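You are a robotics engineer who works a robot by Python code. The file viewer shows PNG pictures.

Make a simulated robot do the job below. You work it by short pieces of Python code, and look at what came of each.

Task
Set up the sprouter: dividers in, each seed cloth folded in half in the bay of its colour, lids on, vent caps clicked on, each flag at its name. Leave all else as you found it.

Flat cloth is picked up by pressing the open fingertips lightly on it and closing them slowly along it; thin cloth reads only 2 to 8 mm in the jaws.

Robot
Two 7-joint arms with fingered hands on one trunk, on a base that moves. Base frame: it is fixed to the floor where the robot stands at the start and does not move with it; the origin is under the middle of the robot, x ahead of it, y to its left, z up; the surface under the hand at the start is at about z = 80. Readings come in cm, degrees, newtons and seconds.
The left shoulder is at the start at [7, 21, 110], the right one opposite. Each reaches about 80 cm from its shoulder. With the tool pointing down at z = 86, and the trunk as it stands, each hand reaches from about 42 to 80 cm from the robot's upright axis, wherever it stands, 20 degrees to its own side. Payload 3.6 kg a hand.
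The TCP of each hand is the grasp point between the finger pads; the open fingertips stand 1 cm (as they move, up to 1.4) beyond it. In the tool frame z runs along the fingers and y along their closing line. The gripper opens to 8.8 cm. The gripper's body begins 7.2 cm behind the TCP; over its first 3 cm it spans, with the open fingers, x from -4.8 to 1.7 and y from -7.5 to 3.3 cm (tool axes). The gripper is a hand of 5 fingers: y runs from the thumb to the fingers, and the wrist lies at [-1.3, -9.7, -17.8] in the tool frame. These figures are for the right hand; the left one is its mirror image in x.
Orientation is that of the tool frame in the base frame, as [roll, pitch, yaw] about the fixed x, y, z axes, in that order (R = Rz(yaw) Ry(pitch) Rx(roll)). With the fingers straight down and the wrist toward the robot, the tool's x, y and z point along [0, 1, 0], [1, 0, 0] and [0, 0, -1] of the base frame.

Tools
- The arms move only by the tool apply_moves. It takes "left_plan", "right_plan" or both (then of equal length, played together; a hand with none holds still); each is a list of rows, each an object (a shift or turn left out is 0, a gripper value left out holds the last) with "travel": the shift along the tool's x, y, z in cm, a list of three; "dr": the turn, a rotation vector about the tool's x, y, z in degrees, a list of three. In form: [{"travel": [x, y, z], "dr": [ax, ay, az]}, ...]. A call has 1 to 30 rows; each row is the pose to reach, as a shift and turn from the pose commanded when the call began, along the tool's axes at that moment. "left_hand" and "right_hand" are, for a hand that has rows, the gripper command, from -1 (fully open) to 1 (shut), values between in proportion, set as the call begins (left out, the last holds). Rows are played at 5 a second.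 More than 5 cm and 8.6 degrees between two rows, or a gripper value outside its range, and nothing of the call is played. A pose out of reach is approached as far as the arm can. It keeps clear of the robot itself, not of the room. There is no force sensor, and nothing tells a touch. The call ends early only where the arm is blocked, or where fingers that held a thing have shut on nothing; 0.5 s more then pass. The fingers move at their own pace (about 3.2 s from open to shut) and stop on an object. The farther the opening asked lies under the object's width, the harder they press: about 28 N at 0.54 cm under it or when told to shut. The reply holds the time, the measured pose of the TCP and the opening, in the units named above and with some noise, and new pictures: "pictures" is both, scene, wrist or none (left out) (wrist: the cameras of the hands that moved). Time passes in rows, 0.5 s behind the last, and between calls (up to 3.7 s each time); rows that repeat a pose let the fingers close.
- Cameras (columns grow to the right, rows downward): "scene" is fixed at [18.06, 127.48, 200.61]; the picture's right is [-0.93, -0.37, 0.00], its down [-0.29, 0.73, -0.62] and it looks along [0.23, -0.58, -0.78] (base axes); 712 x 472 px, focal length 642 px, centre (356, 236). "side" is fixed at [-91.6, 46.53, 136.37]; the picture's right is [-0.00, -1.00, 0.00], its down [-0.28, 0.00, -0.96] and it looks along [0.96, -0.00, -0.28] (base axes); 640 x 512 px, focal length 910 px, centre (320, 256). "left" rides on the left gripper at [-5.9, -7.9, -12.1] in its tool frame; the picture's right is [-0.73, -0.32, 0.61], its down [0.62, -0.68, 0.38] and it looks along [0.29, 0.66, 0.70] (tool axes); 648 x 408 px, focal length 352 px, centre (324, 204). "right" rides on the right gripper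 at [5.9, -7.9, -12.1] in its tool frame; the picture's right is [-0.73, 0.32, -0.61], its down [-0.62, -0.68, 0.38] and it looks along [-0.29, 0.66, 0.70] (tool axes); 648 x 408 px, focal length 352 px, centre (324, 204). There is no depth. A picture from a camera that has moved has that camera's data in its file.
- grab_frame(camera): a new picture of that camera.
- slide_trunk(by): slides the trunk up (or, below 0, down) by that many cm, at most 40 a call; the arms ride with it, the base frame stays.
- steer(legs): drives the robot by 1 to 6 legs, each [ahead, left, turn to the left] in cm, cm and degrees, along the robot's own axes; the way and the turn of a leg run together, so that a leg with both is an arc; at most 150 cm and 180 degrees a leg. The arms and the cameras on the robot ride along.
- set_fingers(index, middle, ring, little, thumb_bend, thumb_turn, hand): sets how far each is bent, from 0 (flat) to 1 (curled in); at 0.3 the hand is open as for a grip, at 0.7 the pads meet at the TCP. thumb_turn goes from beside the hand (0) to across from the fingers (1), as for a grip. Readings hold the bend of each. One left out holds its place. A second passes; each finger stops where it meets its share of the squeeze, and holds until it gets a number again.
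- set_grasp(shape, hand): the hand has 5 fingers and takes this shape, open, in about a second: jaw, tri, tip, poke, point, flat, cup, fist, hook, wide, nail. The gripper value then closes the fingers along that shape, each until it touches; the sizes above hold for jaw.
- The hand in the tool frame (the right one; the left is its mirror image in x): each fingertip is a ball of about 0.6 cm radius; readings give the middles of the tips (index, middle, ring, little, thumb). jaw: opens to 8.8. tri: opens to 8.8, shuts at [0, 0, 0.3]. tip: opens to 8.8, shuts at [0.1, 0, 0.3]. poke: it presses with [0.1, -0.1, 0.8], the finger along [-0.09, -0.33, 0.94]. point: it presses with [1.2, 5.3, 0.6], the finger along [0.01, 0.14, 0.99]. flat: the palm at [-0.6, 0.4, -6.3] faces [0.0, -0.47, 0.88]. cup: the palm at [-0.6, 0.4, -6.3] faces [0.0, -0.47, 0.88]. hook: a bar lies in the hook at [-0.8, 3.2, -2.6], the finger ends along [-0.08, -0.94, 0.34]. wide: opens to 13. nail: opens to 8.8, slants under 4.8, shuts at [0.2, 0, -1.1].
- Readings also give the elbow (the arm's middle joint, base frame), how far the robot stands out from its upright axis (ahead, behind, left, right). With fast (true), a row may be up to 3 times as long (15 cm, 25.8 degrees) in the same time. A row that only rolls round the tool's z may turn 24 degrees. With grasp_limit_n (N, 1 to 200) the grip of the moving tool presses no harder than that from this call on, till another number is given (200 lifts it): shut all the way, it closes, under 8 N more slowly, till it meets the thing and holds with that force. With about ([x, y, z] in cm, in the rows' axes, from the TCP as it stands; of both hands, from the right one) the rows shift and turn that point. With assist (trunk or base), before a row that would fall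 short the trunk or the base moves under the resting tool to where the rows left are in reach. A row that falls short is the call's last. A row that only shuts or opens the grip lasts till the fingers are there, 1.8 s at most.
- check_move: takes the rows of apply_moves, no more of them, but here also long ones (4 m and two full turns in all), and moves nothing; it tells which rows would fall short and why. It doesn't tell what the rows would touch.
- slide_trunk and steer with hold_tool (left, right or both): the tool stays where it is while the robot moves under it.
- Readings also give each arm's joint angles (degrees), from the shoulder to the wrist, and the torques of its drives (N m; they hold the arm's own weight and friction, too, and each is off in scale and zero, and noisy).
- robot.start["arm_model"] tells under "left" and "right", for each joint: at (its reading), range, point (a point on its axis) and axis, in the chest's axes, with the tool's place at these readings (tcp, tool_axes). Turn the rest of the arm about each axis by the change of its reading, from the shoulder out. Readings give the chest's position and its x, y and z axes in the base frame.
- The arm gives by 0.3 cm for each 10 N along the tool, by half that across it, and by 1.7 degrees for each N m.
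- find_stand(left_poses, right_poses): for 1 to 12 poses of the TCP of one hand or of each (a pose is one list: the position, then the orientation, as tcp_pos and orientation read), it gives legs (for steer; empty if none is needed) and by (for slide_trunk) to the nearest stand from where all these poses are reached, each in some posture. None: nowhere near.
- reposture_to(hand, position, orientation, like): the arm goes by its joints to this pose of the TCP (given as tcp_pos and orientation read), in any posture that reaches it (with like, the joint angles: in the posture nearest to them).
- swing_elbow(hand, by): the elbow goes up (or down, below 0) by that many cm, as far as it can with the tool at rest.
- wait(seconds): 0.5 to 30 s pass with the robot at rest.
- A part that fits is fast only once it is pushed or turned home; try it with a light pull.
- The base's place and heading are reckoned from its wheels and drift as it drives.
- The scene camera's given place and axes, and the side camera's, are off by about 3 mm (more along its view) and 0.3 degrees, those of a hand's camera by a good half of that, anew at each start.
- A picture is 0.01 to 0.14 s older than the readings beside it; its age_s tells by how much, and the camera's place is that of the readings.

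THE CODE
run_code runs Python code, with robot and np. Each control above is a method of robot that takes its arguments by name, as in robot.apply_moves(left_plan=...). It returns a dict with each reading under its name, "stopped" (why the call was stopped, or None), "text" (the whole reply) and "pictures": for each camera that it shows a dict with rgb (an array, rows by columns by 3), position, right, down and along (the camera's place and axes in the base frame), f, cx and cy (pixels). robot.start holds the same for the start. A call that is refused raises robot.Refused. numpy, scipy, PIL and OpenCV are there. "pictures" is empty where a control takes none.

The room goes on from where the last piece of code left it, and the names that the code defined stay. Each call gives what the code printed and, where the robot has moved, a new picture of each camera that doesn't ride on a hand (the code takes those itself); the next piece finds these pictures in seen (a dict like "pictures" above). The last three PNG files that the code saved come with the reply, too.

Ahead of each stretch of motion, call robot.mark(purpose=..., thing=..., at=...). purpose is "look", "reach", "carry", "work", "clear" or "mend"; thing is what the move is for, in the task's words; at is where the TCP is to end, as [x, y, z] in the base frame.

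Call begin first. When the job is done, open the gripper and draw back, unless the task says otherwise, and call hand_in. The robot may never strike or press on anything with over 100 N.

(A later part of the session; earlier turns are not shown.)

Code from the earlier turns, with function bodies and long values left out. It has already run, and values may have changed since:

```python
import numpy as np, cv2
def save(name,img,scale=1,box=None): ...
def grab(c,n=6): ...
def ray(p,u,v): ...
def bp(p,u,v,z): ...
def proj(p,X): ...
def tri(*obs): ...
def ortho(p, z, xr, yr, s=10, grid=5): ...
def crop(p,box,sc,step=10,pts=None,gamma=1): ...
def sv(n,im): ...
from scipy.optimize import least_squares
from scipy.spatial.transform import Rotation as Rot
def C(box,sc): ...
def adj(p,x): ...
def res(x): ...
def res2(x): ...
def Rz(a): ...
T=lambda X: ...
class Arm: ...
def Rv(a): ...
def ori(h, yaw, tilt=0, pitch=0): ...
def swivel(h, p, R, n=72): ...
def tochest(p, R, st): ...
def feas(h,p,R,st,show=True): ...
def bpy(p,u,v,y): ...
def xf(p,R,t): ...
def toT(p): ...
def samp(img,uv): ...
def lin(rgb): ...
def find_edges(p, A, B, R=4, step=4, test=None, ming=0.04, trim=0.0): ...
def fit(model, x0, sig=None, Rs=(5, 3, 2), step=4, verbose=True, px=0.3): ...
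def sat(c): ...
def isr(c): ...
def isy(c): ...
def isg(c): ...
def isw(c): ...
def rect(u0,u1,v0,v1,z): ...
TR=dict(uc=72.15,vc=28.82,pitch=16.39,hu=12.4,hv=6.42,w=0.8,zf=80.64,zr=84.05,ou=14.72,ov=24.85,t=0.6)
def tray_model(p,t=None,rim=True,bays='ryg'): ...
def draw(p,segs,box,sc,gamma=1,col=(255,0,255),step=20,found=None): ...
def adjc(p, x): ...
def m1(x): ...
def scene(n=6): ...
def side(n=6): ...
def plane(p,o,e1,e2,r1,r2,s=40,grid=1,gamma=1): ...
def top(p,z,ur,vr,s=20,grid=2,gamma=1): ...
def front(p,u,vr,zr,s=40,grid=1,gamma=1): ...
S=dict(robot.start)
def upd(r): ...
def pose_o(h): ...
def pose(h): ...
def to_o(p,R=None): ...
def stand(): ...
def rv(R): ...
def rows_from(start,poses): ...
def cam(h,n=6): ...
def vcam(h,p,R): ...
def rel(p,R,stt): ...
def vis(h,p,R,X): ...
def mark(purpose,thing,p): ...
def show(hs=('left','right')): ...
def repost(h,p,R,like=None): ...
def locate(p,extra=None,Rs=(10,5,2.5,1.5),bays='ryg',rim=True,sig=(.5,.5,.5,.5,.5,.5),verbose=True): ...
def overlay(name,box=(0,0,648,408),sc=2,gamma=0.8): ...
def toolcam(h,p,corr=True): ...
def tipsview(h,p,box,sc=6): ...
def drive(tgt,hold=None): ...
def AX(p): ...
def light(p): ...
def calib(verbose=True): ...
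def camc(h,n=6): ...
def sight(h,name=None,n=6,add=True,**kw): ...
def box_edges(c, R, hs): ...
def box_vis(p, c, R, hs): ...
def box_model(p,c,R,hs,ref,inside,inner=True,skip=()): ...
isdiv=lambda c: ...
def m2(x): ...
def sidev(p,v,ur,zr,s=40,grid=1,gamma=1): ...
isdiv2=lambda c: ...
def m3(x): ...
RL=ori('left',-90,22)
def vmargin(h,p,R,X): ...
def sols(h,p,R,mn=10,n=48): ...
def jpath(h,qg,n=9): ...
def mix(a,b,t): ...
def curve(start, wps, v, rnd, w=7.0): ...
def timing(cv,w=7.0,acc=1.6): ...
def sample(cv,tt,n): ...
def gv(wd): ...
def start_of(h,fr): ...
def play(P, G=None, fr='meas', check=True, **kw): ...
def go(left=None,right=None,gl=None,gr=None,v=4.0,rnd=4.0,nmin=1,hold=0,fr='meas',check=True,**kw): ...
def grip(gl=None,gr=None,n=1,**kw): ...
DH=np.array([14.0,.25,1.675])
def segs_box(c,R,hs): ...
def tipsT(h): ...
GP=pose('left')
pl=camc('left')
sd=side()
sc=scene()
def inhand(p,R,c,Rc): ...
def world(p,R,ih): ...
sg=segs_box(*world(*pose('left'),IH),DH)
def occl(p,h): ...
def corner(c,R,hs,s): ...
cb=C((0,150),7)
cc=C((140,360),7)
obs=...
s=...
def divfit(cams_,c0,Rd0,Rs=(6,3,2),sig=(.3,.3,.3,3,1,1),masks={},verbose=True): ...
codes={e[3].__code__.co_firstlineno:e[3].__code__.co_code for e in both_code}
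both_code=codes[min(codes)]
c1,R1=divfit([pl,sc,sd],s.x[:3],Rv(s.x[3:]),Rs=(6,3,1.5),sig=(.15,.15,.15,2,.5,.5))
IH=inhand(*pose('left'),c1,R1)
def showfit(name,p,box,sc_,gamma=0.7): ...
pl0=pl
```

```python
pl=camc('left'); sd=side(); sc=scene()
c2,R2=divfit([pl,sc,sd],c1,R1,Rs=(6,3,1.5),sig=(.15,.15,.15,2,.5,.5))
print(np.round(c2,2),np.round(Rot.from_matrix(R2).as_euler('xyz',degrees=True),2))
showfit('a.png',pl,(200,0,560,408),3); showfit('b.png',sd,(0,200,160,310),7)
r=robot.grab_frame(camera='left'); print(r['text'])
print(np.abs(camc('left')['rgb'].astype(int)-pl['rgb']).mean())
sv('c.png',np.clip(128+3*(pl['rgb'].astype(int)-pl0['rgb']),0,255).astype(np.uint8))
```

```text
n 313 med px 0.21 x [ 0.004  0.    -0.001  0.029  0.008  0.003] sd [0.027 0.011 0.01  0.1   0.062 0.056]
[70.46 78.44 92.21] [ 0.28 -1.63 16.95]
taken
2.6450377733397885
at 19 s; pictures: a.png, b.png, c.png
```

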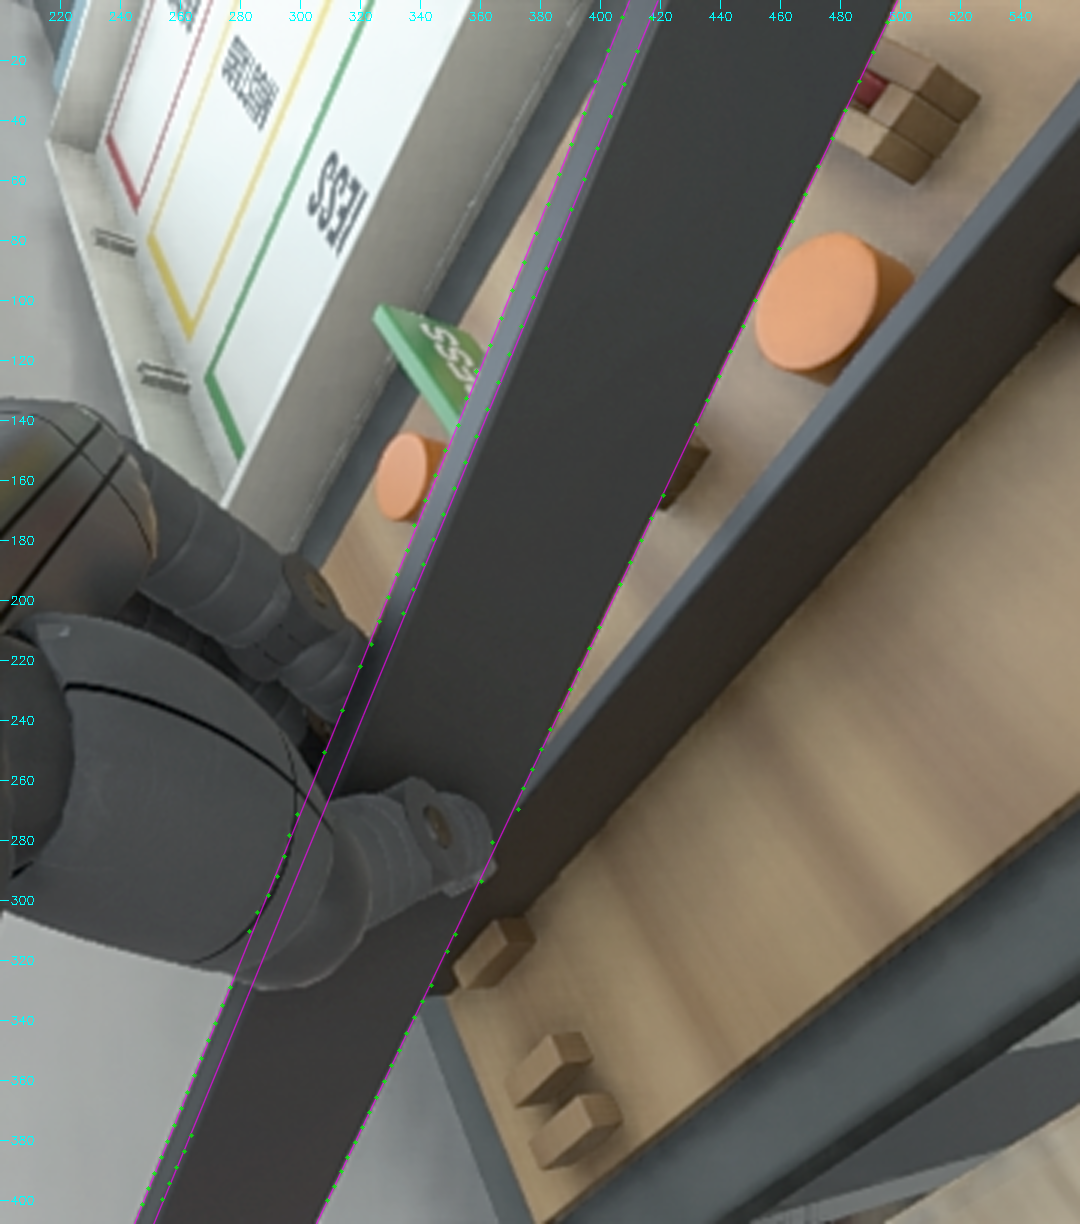

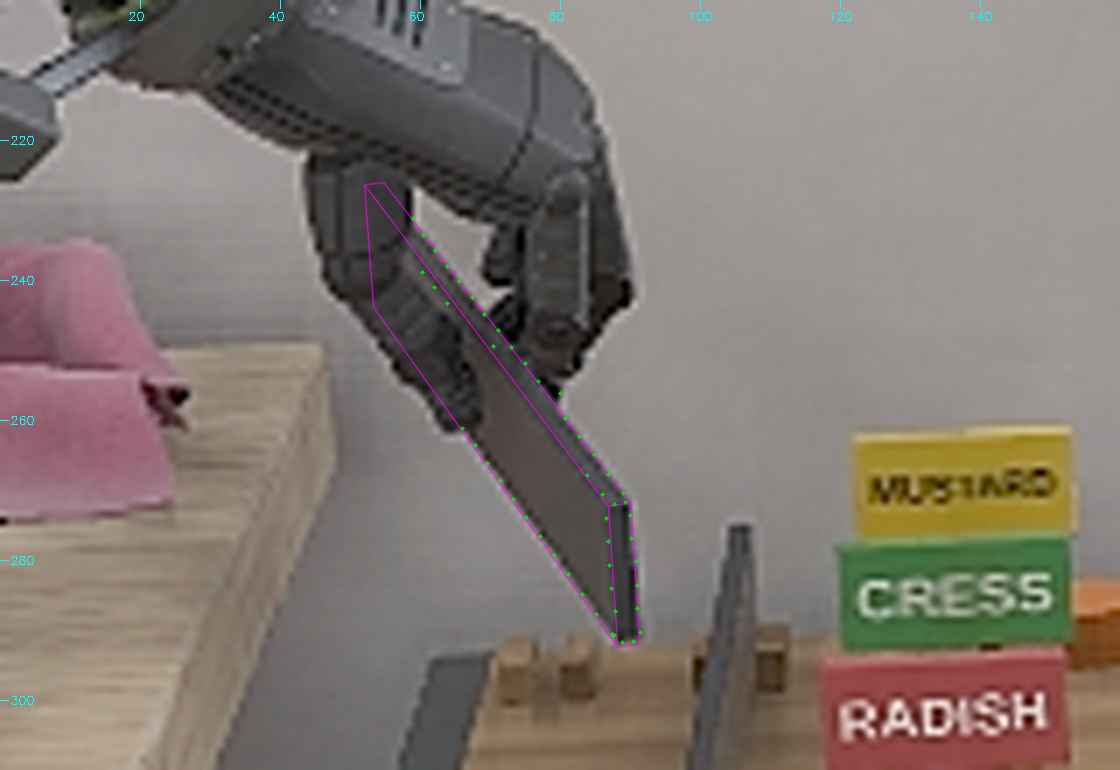

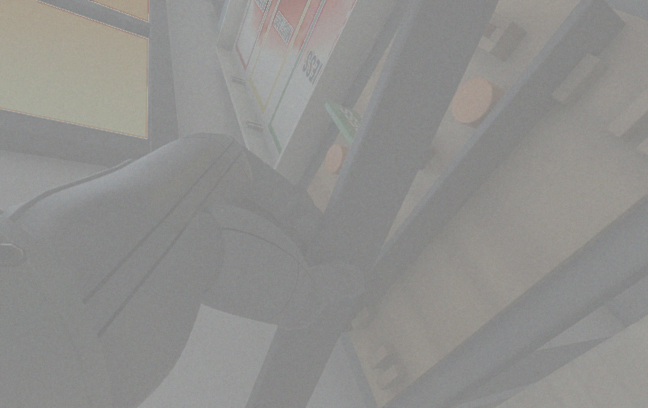

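```python
IH=inhand(*pose('left'),c2,R2)
def hand_for(c,Rc,ih): R=Rc@ih[1].T; return np.array(c,float)-R@ih[0],R
VS=[TR['vc']-TR['pitch']/2,TR['vc']+TR['pitch']/2]; print(VS)
I3=np.eye(3)
a=hand_for((71.5,58,92.3),Rz(6),IH); b=hand_for((72.15,VS[0],91),I3,IH); c=hand_for((72.15,VS[0],86.5),I3,IH); d=hand_for((72.15,VS[0],82.3),I3,IH)
for x in (a,b,c,d): feas('left',np.round(x[0],1),x[1],tuple(np.round(stand(),1).tolist()))
print(robot.check_move(left_plan=rows_from(pose('left'),[a,b,c,d]))['text'])
go(left=[a,b,(c[0],c[1],2)],rnd=5)
show(['left']); print(S['left_fingertips'])
qR=sight('right',add=False,sig=(.1,)*6); qL=sight('left',sig=(.3,)*6); sc=scene()
c0,Rd0=world(*pose('left'),IH)
c2,R2=divfit([qL,qR,sc],c0,Rd0,Rs=(6,3,1.5),sig=(.15,.15,.15,2,.5,.5))
print(np.round(c0,2),np.round(c2,2),np.round(Rot.from_matrix(R2).as_euler('xyz',degrees=True),2))
showfit('a.png',qL,(200,0,648,408),3); showfit('b.png',qR,(100,60,380,340),5); showfit('c.png',sc,(235,150,400,240),8)
```

```text
[20.626037358587638, 37.01396264141236]
left [71.6 58.4 92.5] (17.4, 38.6, 0.8, 120.2) D 46.9 margin 35 n>3: 30 [  91.   52. -112.   89.  -48.   43.   83.] elbow [ 45.  82. 120.]
left [72.3 21.  91.2] (17.4, 38.6, 0.8, 120.2) D 55.4 margin 20 n>3: 53 [ 76.  -3. -91.  57. 100. -44. -65.] elbow [ 53.  55. 113.]
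left [72.3 21.  86.7] (17.4, 38.6, 0.8, 120.2) D 56.5 margin 18 n>3: 51 [ 71.  -5. -92.  51. 101. -42. -71.] elbow [ 53.  54. 110.]
left [72.3 21.  82.5] (17.4, 38.6, 0.8, 120.2) D 57.9 margin 14 n>3: 49 [ 65.  -9. -88.  42.  99. -42. -79.] elbow [ 51.  52. 108.]
every row is in reach
left fingertips at the last pose, as now bent (base frame): [[67.9, 32.4, 81.9], [69.2, 32.5, 82.6], [70.4, 32.7, 83.3], [71.3, 32.5, 84.7], [68.2, 33.7, 82.2]]
t 24.1 stopped None stand [ 17.36  38.55   0.77 120.13]
left [72.27 20.95 86.74] y [-0.299 -0.954  0.016] z [ 0.328 -0.119 -0.937] w 0.0 q [78.8, -4.3, -106.5, 54.8, -62.6, 33.7, 108.1] elb [ 54.  55. 113.]
[[-0.4, 0.64, 0.43], [1.06, 0.45, 0.3], [2.25, 0.2, -0.05], [3.66, 0.21, -0.94], [-0.04, -0.72, 0.16]]
n 708 med px 0.09 x [-0.096 -0.078 -0.013 -0.001  0.026 -0.016] sd [0.015 0.022 0.01  0.027 0.019 0.015]
n 503 med px 0.12 x [ 0.018  0.041 -0.206  0.179  0.139 -0.122] sd [0.027 0.016 0.008 0.027 0.054 0.013]
n 396 med px 0.08 x [-0.017  0.373  0.223 -0.435  0.488 -5.427] sd [0.009 0.002 0.003 0.056 0.018 0.014]
[72.09 20.59 86.52] [72.07 20.96 86.75] [-0.61  0.64 -5.64]
at 24 s; pictures: scene, side, a.png, b.png, c.png
```

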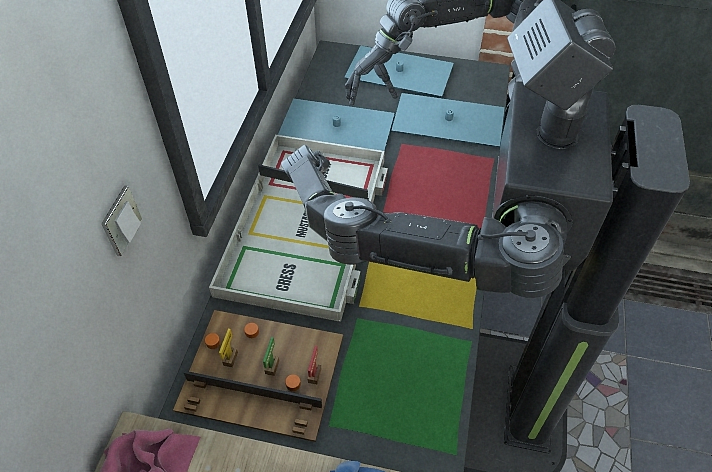

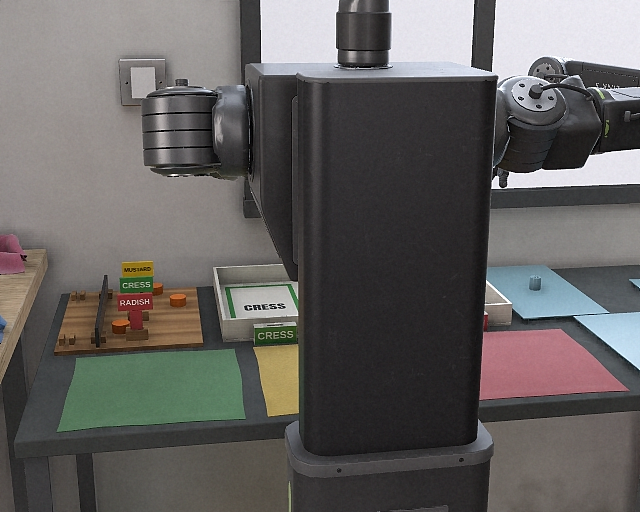

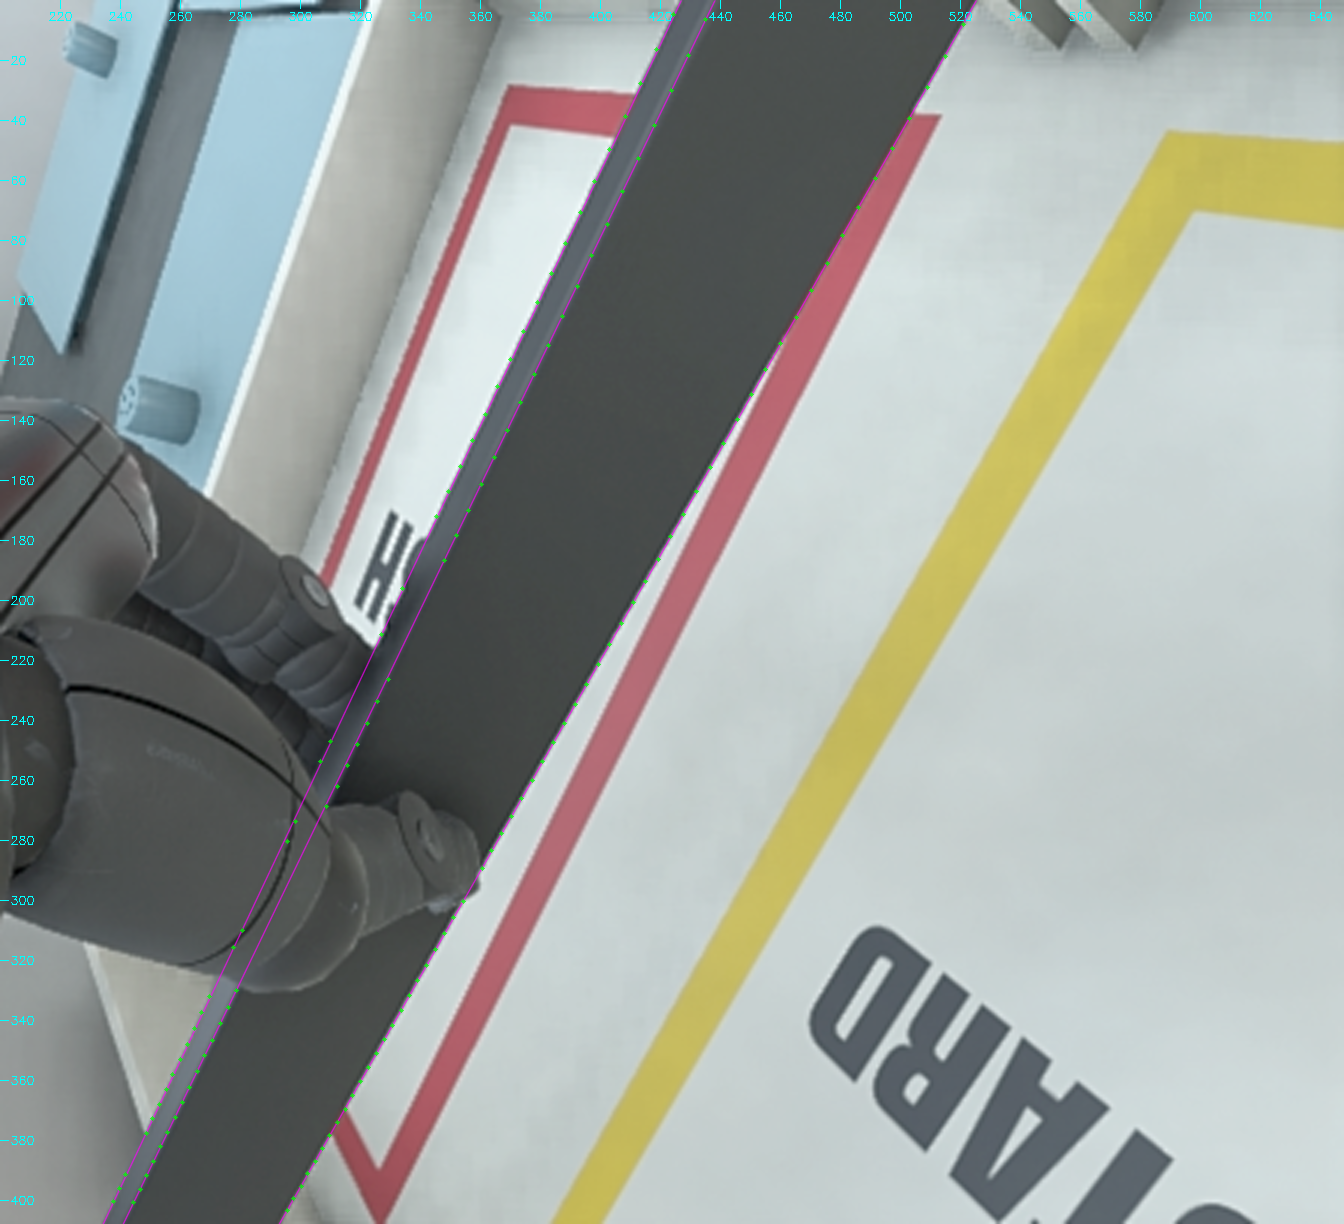

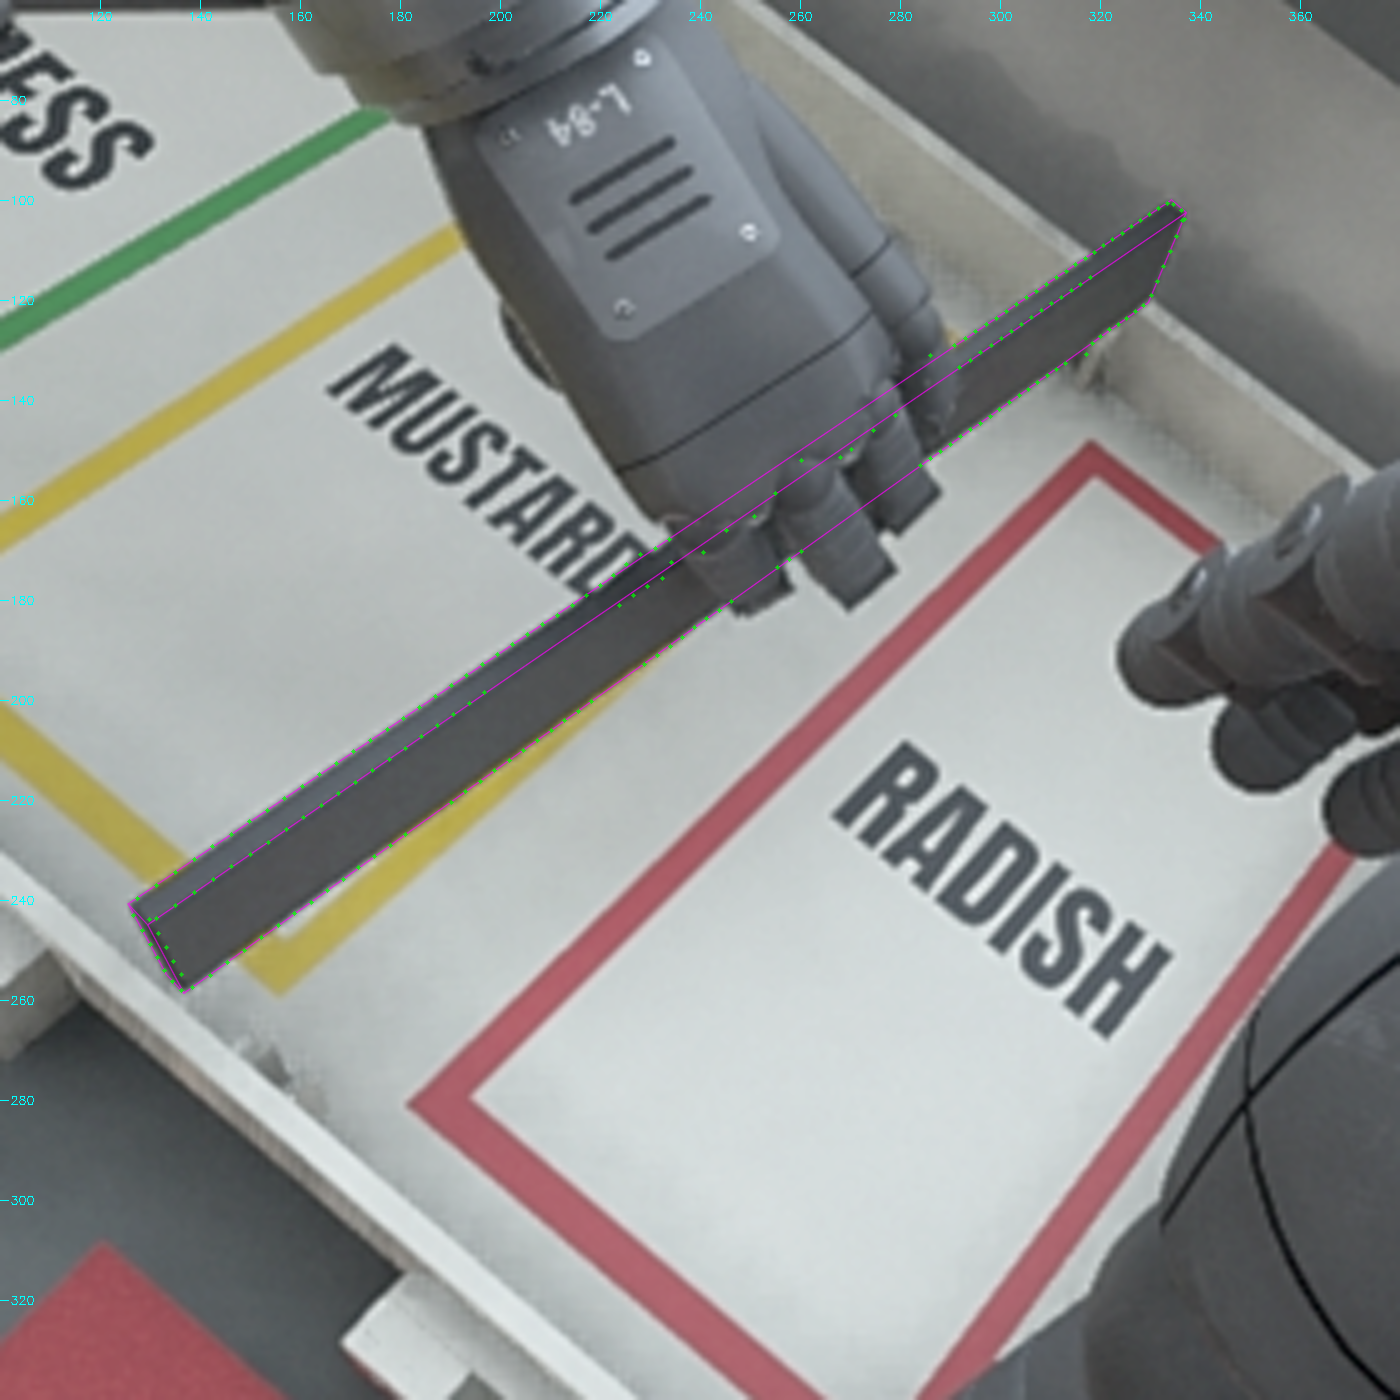

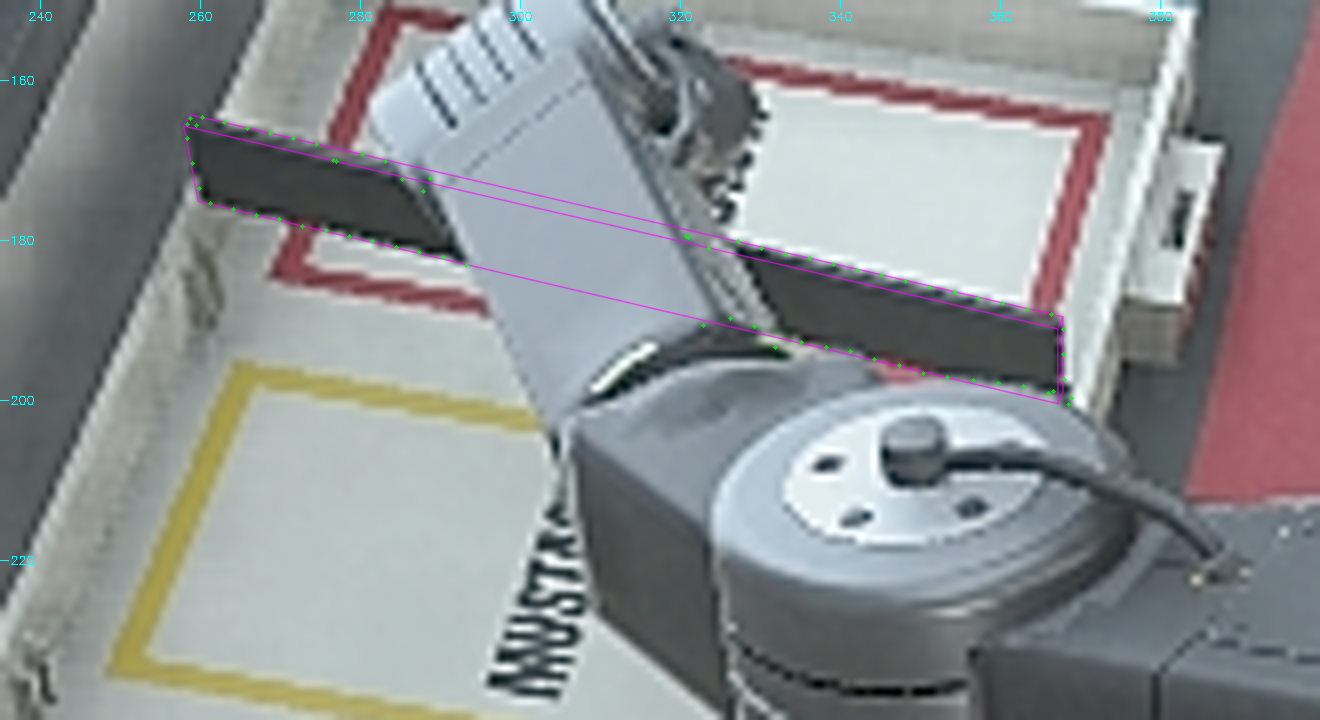

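```python
def meas_div(c0=None,Rd0=None,pics=True,extra=()):
    global qR,qL,sc
    qR=sight('right',add=False,sig=(.1,)*6,verbose=False,Rs=(3,1.5)); qL=sight('left',add=False,sig=(.3,)*6,verbose=False,Rs=(6,3,1.5)); sc=scene()
    if c0 is None: c0,Rd0=world(*pose('left'),IH)
    c,R=divfit([qL,qR,sc],c0,Rd0,Rs=(8,4,2,1.5),sig=(.2,.2,.2,2,1,2))
    print('pred',np.round(c0,2),'meas',np.round(c,2),np.round(Rot.from_matrix(R).as_euler('xyz',degrees=True),2),'ends(bottom)',np.round(corner(c,R,DH,(-1,0,-1)),2),np.round(corner(c,R,DH,(1,0,-1)),2))
    return c,R
IH=inhand(*pose('left'),c2,R2)
go(left=[hand_for((72.15,VS[0],86.15),I3,IH)],v=1.2,nmin=4)
print(S['left_fingertips'])
c2,R2=meas_div()
showfit('a.png',qL,(200,0,648,408),3); showfit('b.png',qR,(100,60,380,340),5)
```

```text
[[-0.55, 0.63, 0.29], [1.06, 0.45, 0.3], [2.38, 0.29, 0.09], [3.66, 0.21, -0.94], [0.17, -0.73, 0.22]]
n 412 med px 0.09 x [ 0.038  0.076  0.016 -0.182  1.43  -4.677] sd [0.009 0.003 0.003 0.054 0.018 0.015]
pred [72.16 20.66 86.14] meas [72.19 20.74 86.16] [-0.1  1.5 -4.7] ends(bottom) [58.2  21.88 84.85] [86.1  19.59 84.12]
at 26 s; pictures: scene, side, a.png, b.png
```

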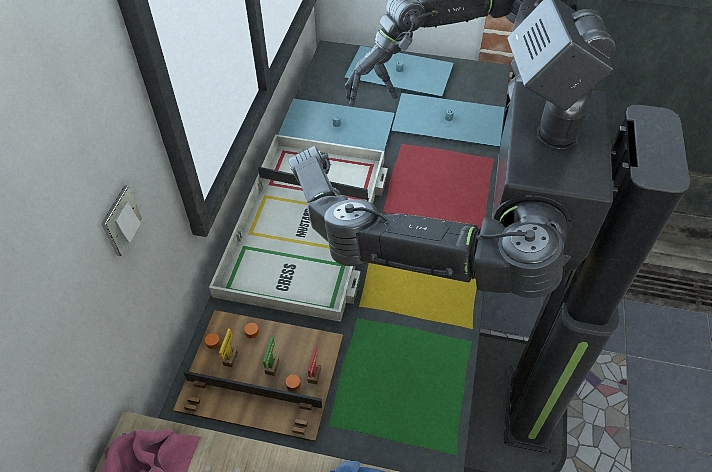

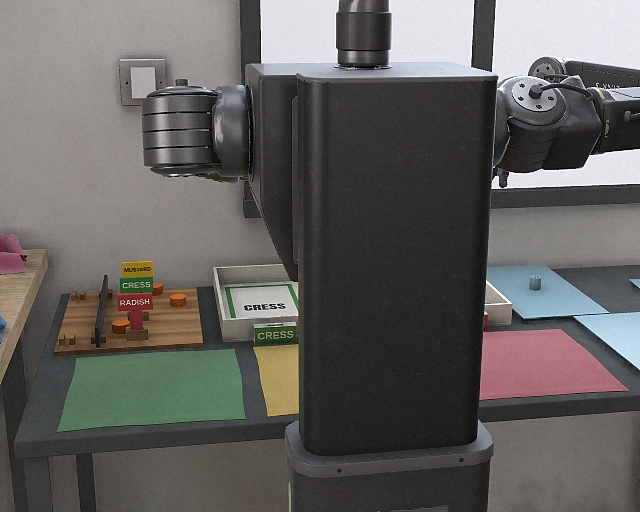

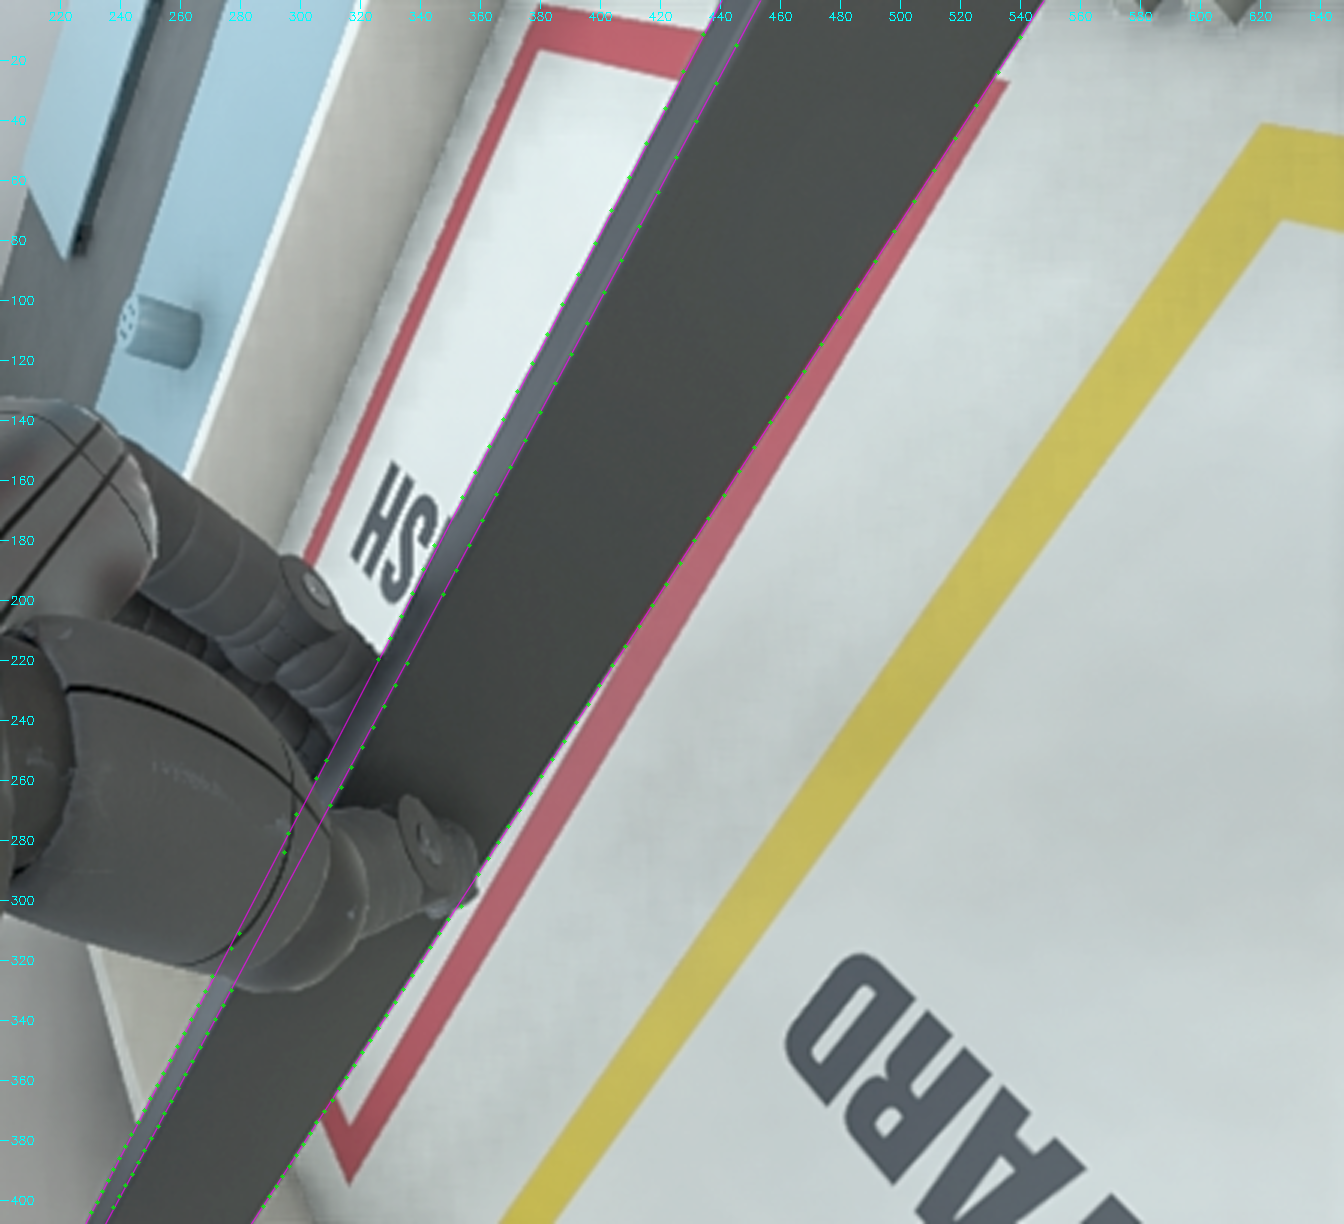

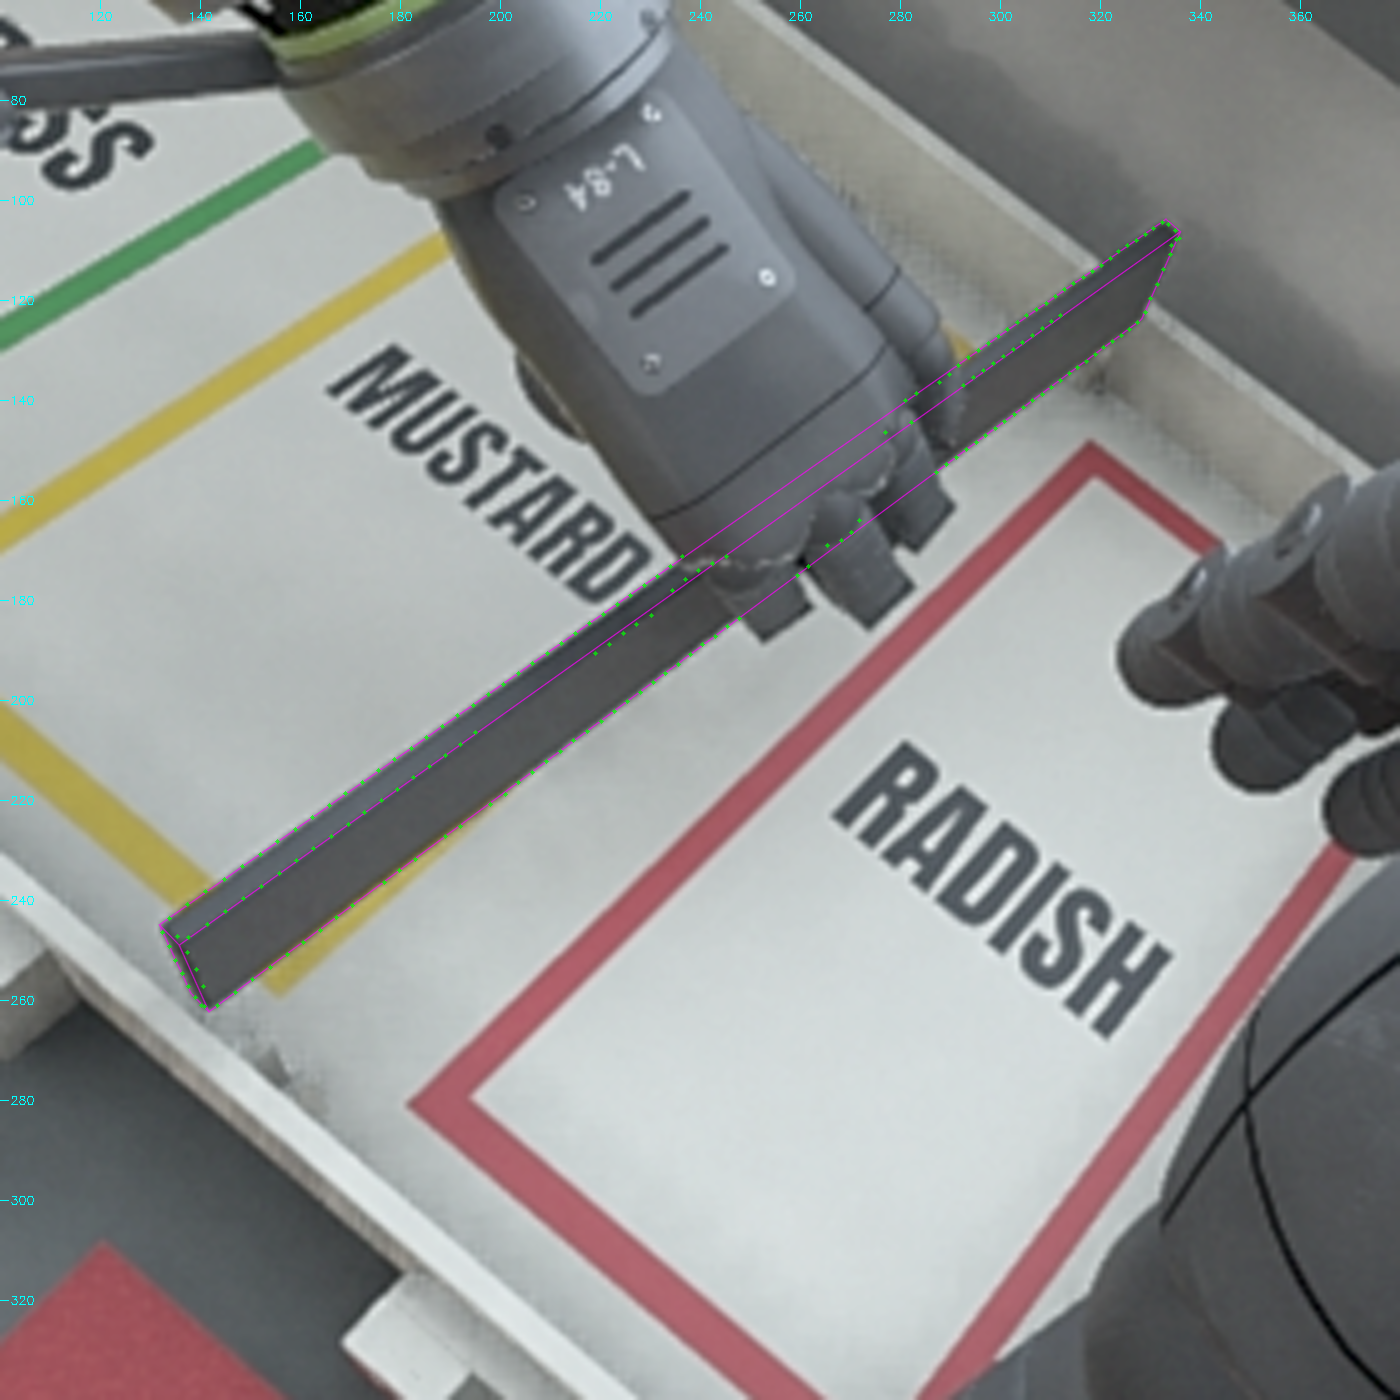

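```python
for k in range(2):
    upd(robot.wait(seconds=0.6)); print(S['clock'],S['left_fingertips'],S['left_bend'],S['left_grip_width'])
    c2,R2=meas_div(c2,R2)
```

```text
26.1 [[-0.55, 0.63, 0.29], [0.89, 0.44, 0.35], [2.31, 0.36, 0.15], [3.66, 0.21, -0.94], [0.17, -0.73, 0.22]] [0.7, 0.7, 0.71, 0.71, 0.69, 1.0] 0.0
n 408 med px 0.09 x [-0.003 -0.031 -0.028 -0.068 -0.147 -0.103] sd [0.01  0.003 0.003 0.054 0.018 0.015]
pred [72.19 20.74 86.16] meas [72.19 20.71 86.13] [-0.16  1.35 -4.8 ] ends(bottom) [58.2  21.88 84.79] [86.1  19.53 84.13]
26.7 [[-0.55, 0.63, 0.29], [0.92, 0.5, 0.31], [2.31, 0.36, 0.15], [3.66, 0.21, -0.94], [0.09, -0.73, 0.27]] [0.7, 0.7, 0.71, 0.71, 0.69, 1.0] 0.0
n 414 med px 0.10 x [ 0.    -0.006  0.007 -0.187 -0.156  0.256] sd [0.01  0.003 0.003 0.054 0.018 0.015]
pred [72.19 20.71 86.13] meas [72.19 20.7  86.14] [-0.33  1.18 -4.55] ends(bottom) [58.2  21.81 84.75] [86.11 19.58 84.18]
at 27 s; pictures: scene, side
```

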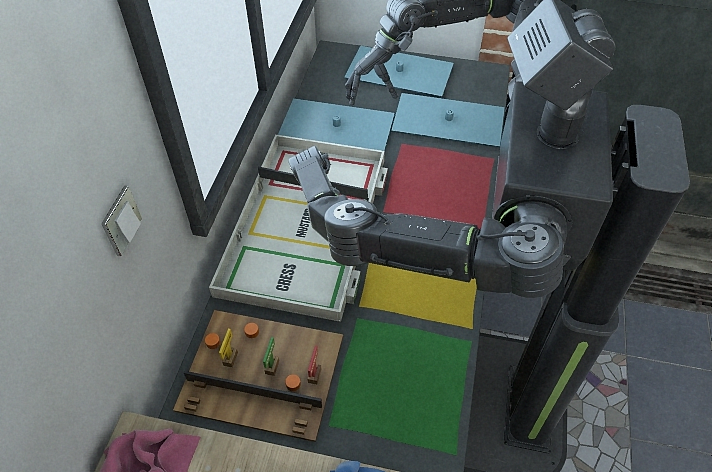

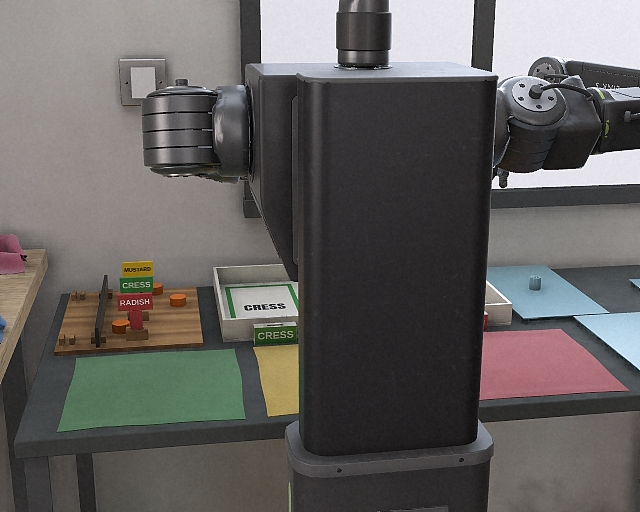

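```python
IH=inhand(*pose('left'),c2,R2)
go(left=[hand_for((72.15,VS[0],86.05),I3,IH)],v=1.2,nmin=5)
print(S['left_fingertips'])
c2,R2=meas_div()
```

```text
[[-0.55, 0.63, 0.29], [0.92, 0.5, 0.31], [2.31, 0.25, -0.06], [3.66, 0.21, -0.94], [0.09, -0.73, 0.27]]
n 416 med px 0.13 x [-0.     0.024  0.013 -0.303 -0.187  0.107] sd [0.011 0.003 0.003 0.056 0.02  0.017]
pred [72.19 20.65 86.1 ] meas [72.19 20.67 86.11] [-0.04 -0.3  -0.04] ends(bottom) [58.2  20.68 84.36] [86.2  20.66 84.51]
at 28 s; pictures: scene, side
```

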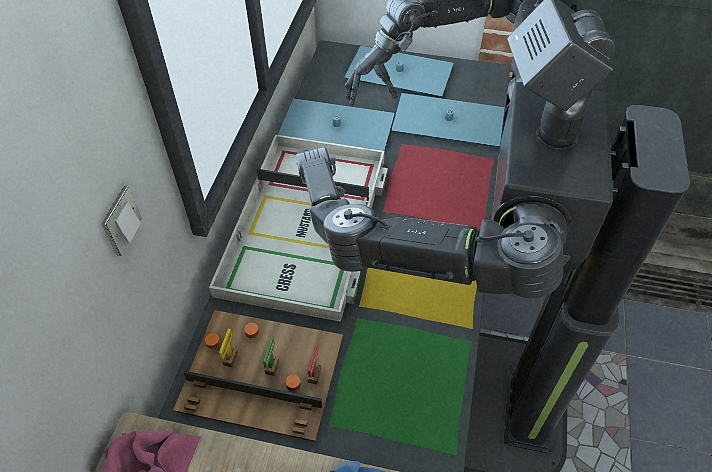

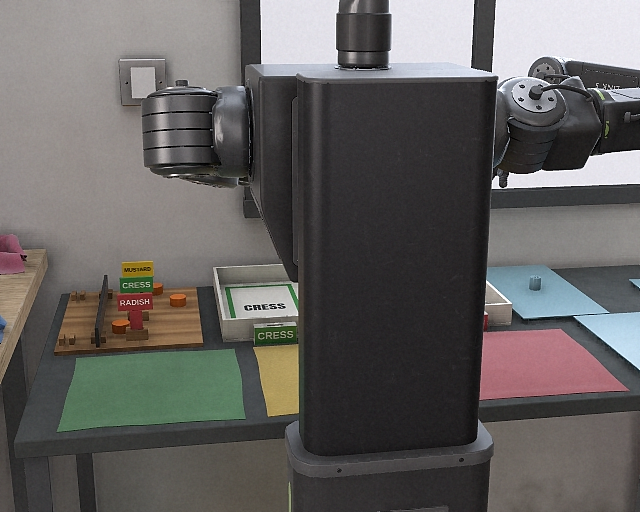

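```python
IH=inhand(*pose('left'),c2,R2)
go(left=[hand_for((72.15,VS[0],85.9),I3,IH),hand_for((72.15,VS[0],84.1),I3,IH)],v=0.4,rnd=0.1)
show(['left'])
c2,R2=meas_div()
showfit('a.png',qL,(200,0,648,408),3); showfit('b.png',qR,(100,60,380,340),5)
```

```text
t 29.9 stopped None stand [ 17.36  38.55   0.77 120.1 ]
left [72.31 20.52 84.1 ] y [-0.12  -0.993 -0.011] z [ 0.371 -0.034 -0.928] w 0.0 q [69.5, -4.0, -95.4, 57.2, -97.8, 34.5, 134.4] elb [ 53.  55. 109.]
n 410 med px 0.09 x [ 0.001  0.016 -0.027 -0.704 -0.863 -0.309] sd [0.02  0.003 0.003 0.05  0.019 0.016]
pred [72.13 20.6  84.13] meas [72.13 20.62 84.1 ] [-0.74 -1.06  0.05] ends(bottom) [58.16 20.58 82.17] [86.16 20.61 82.69]
at 30 s; pictures: scene, side, a.png, b.png
```

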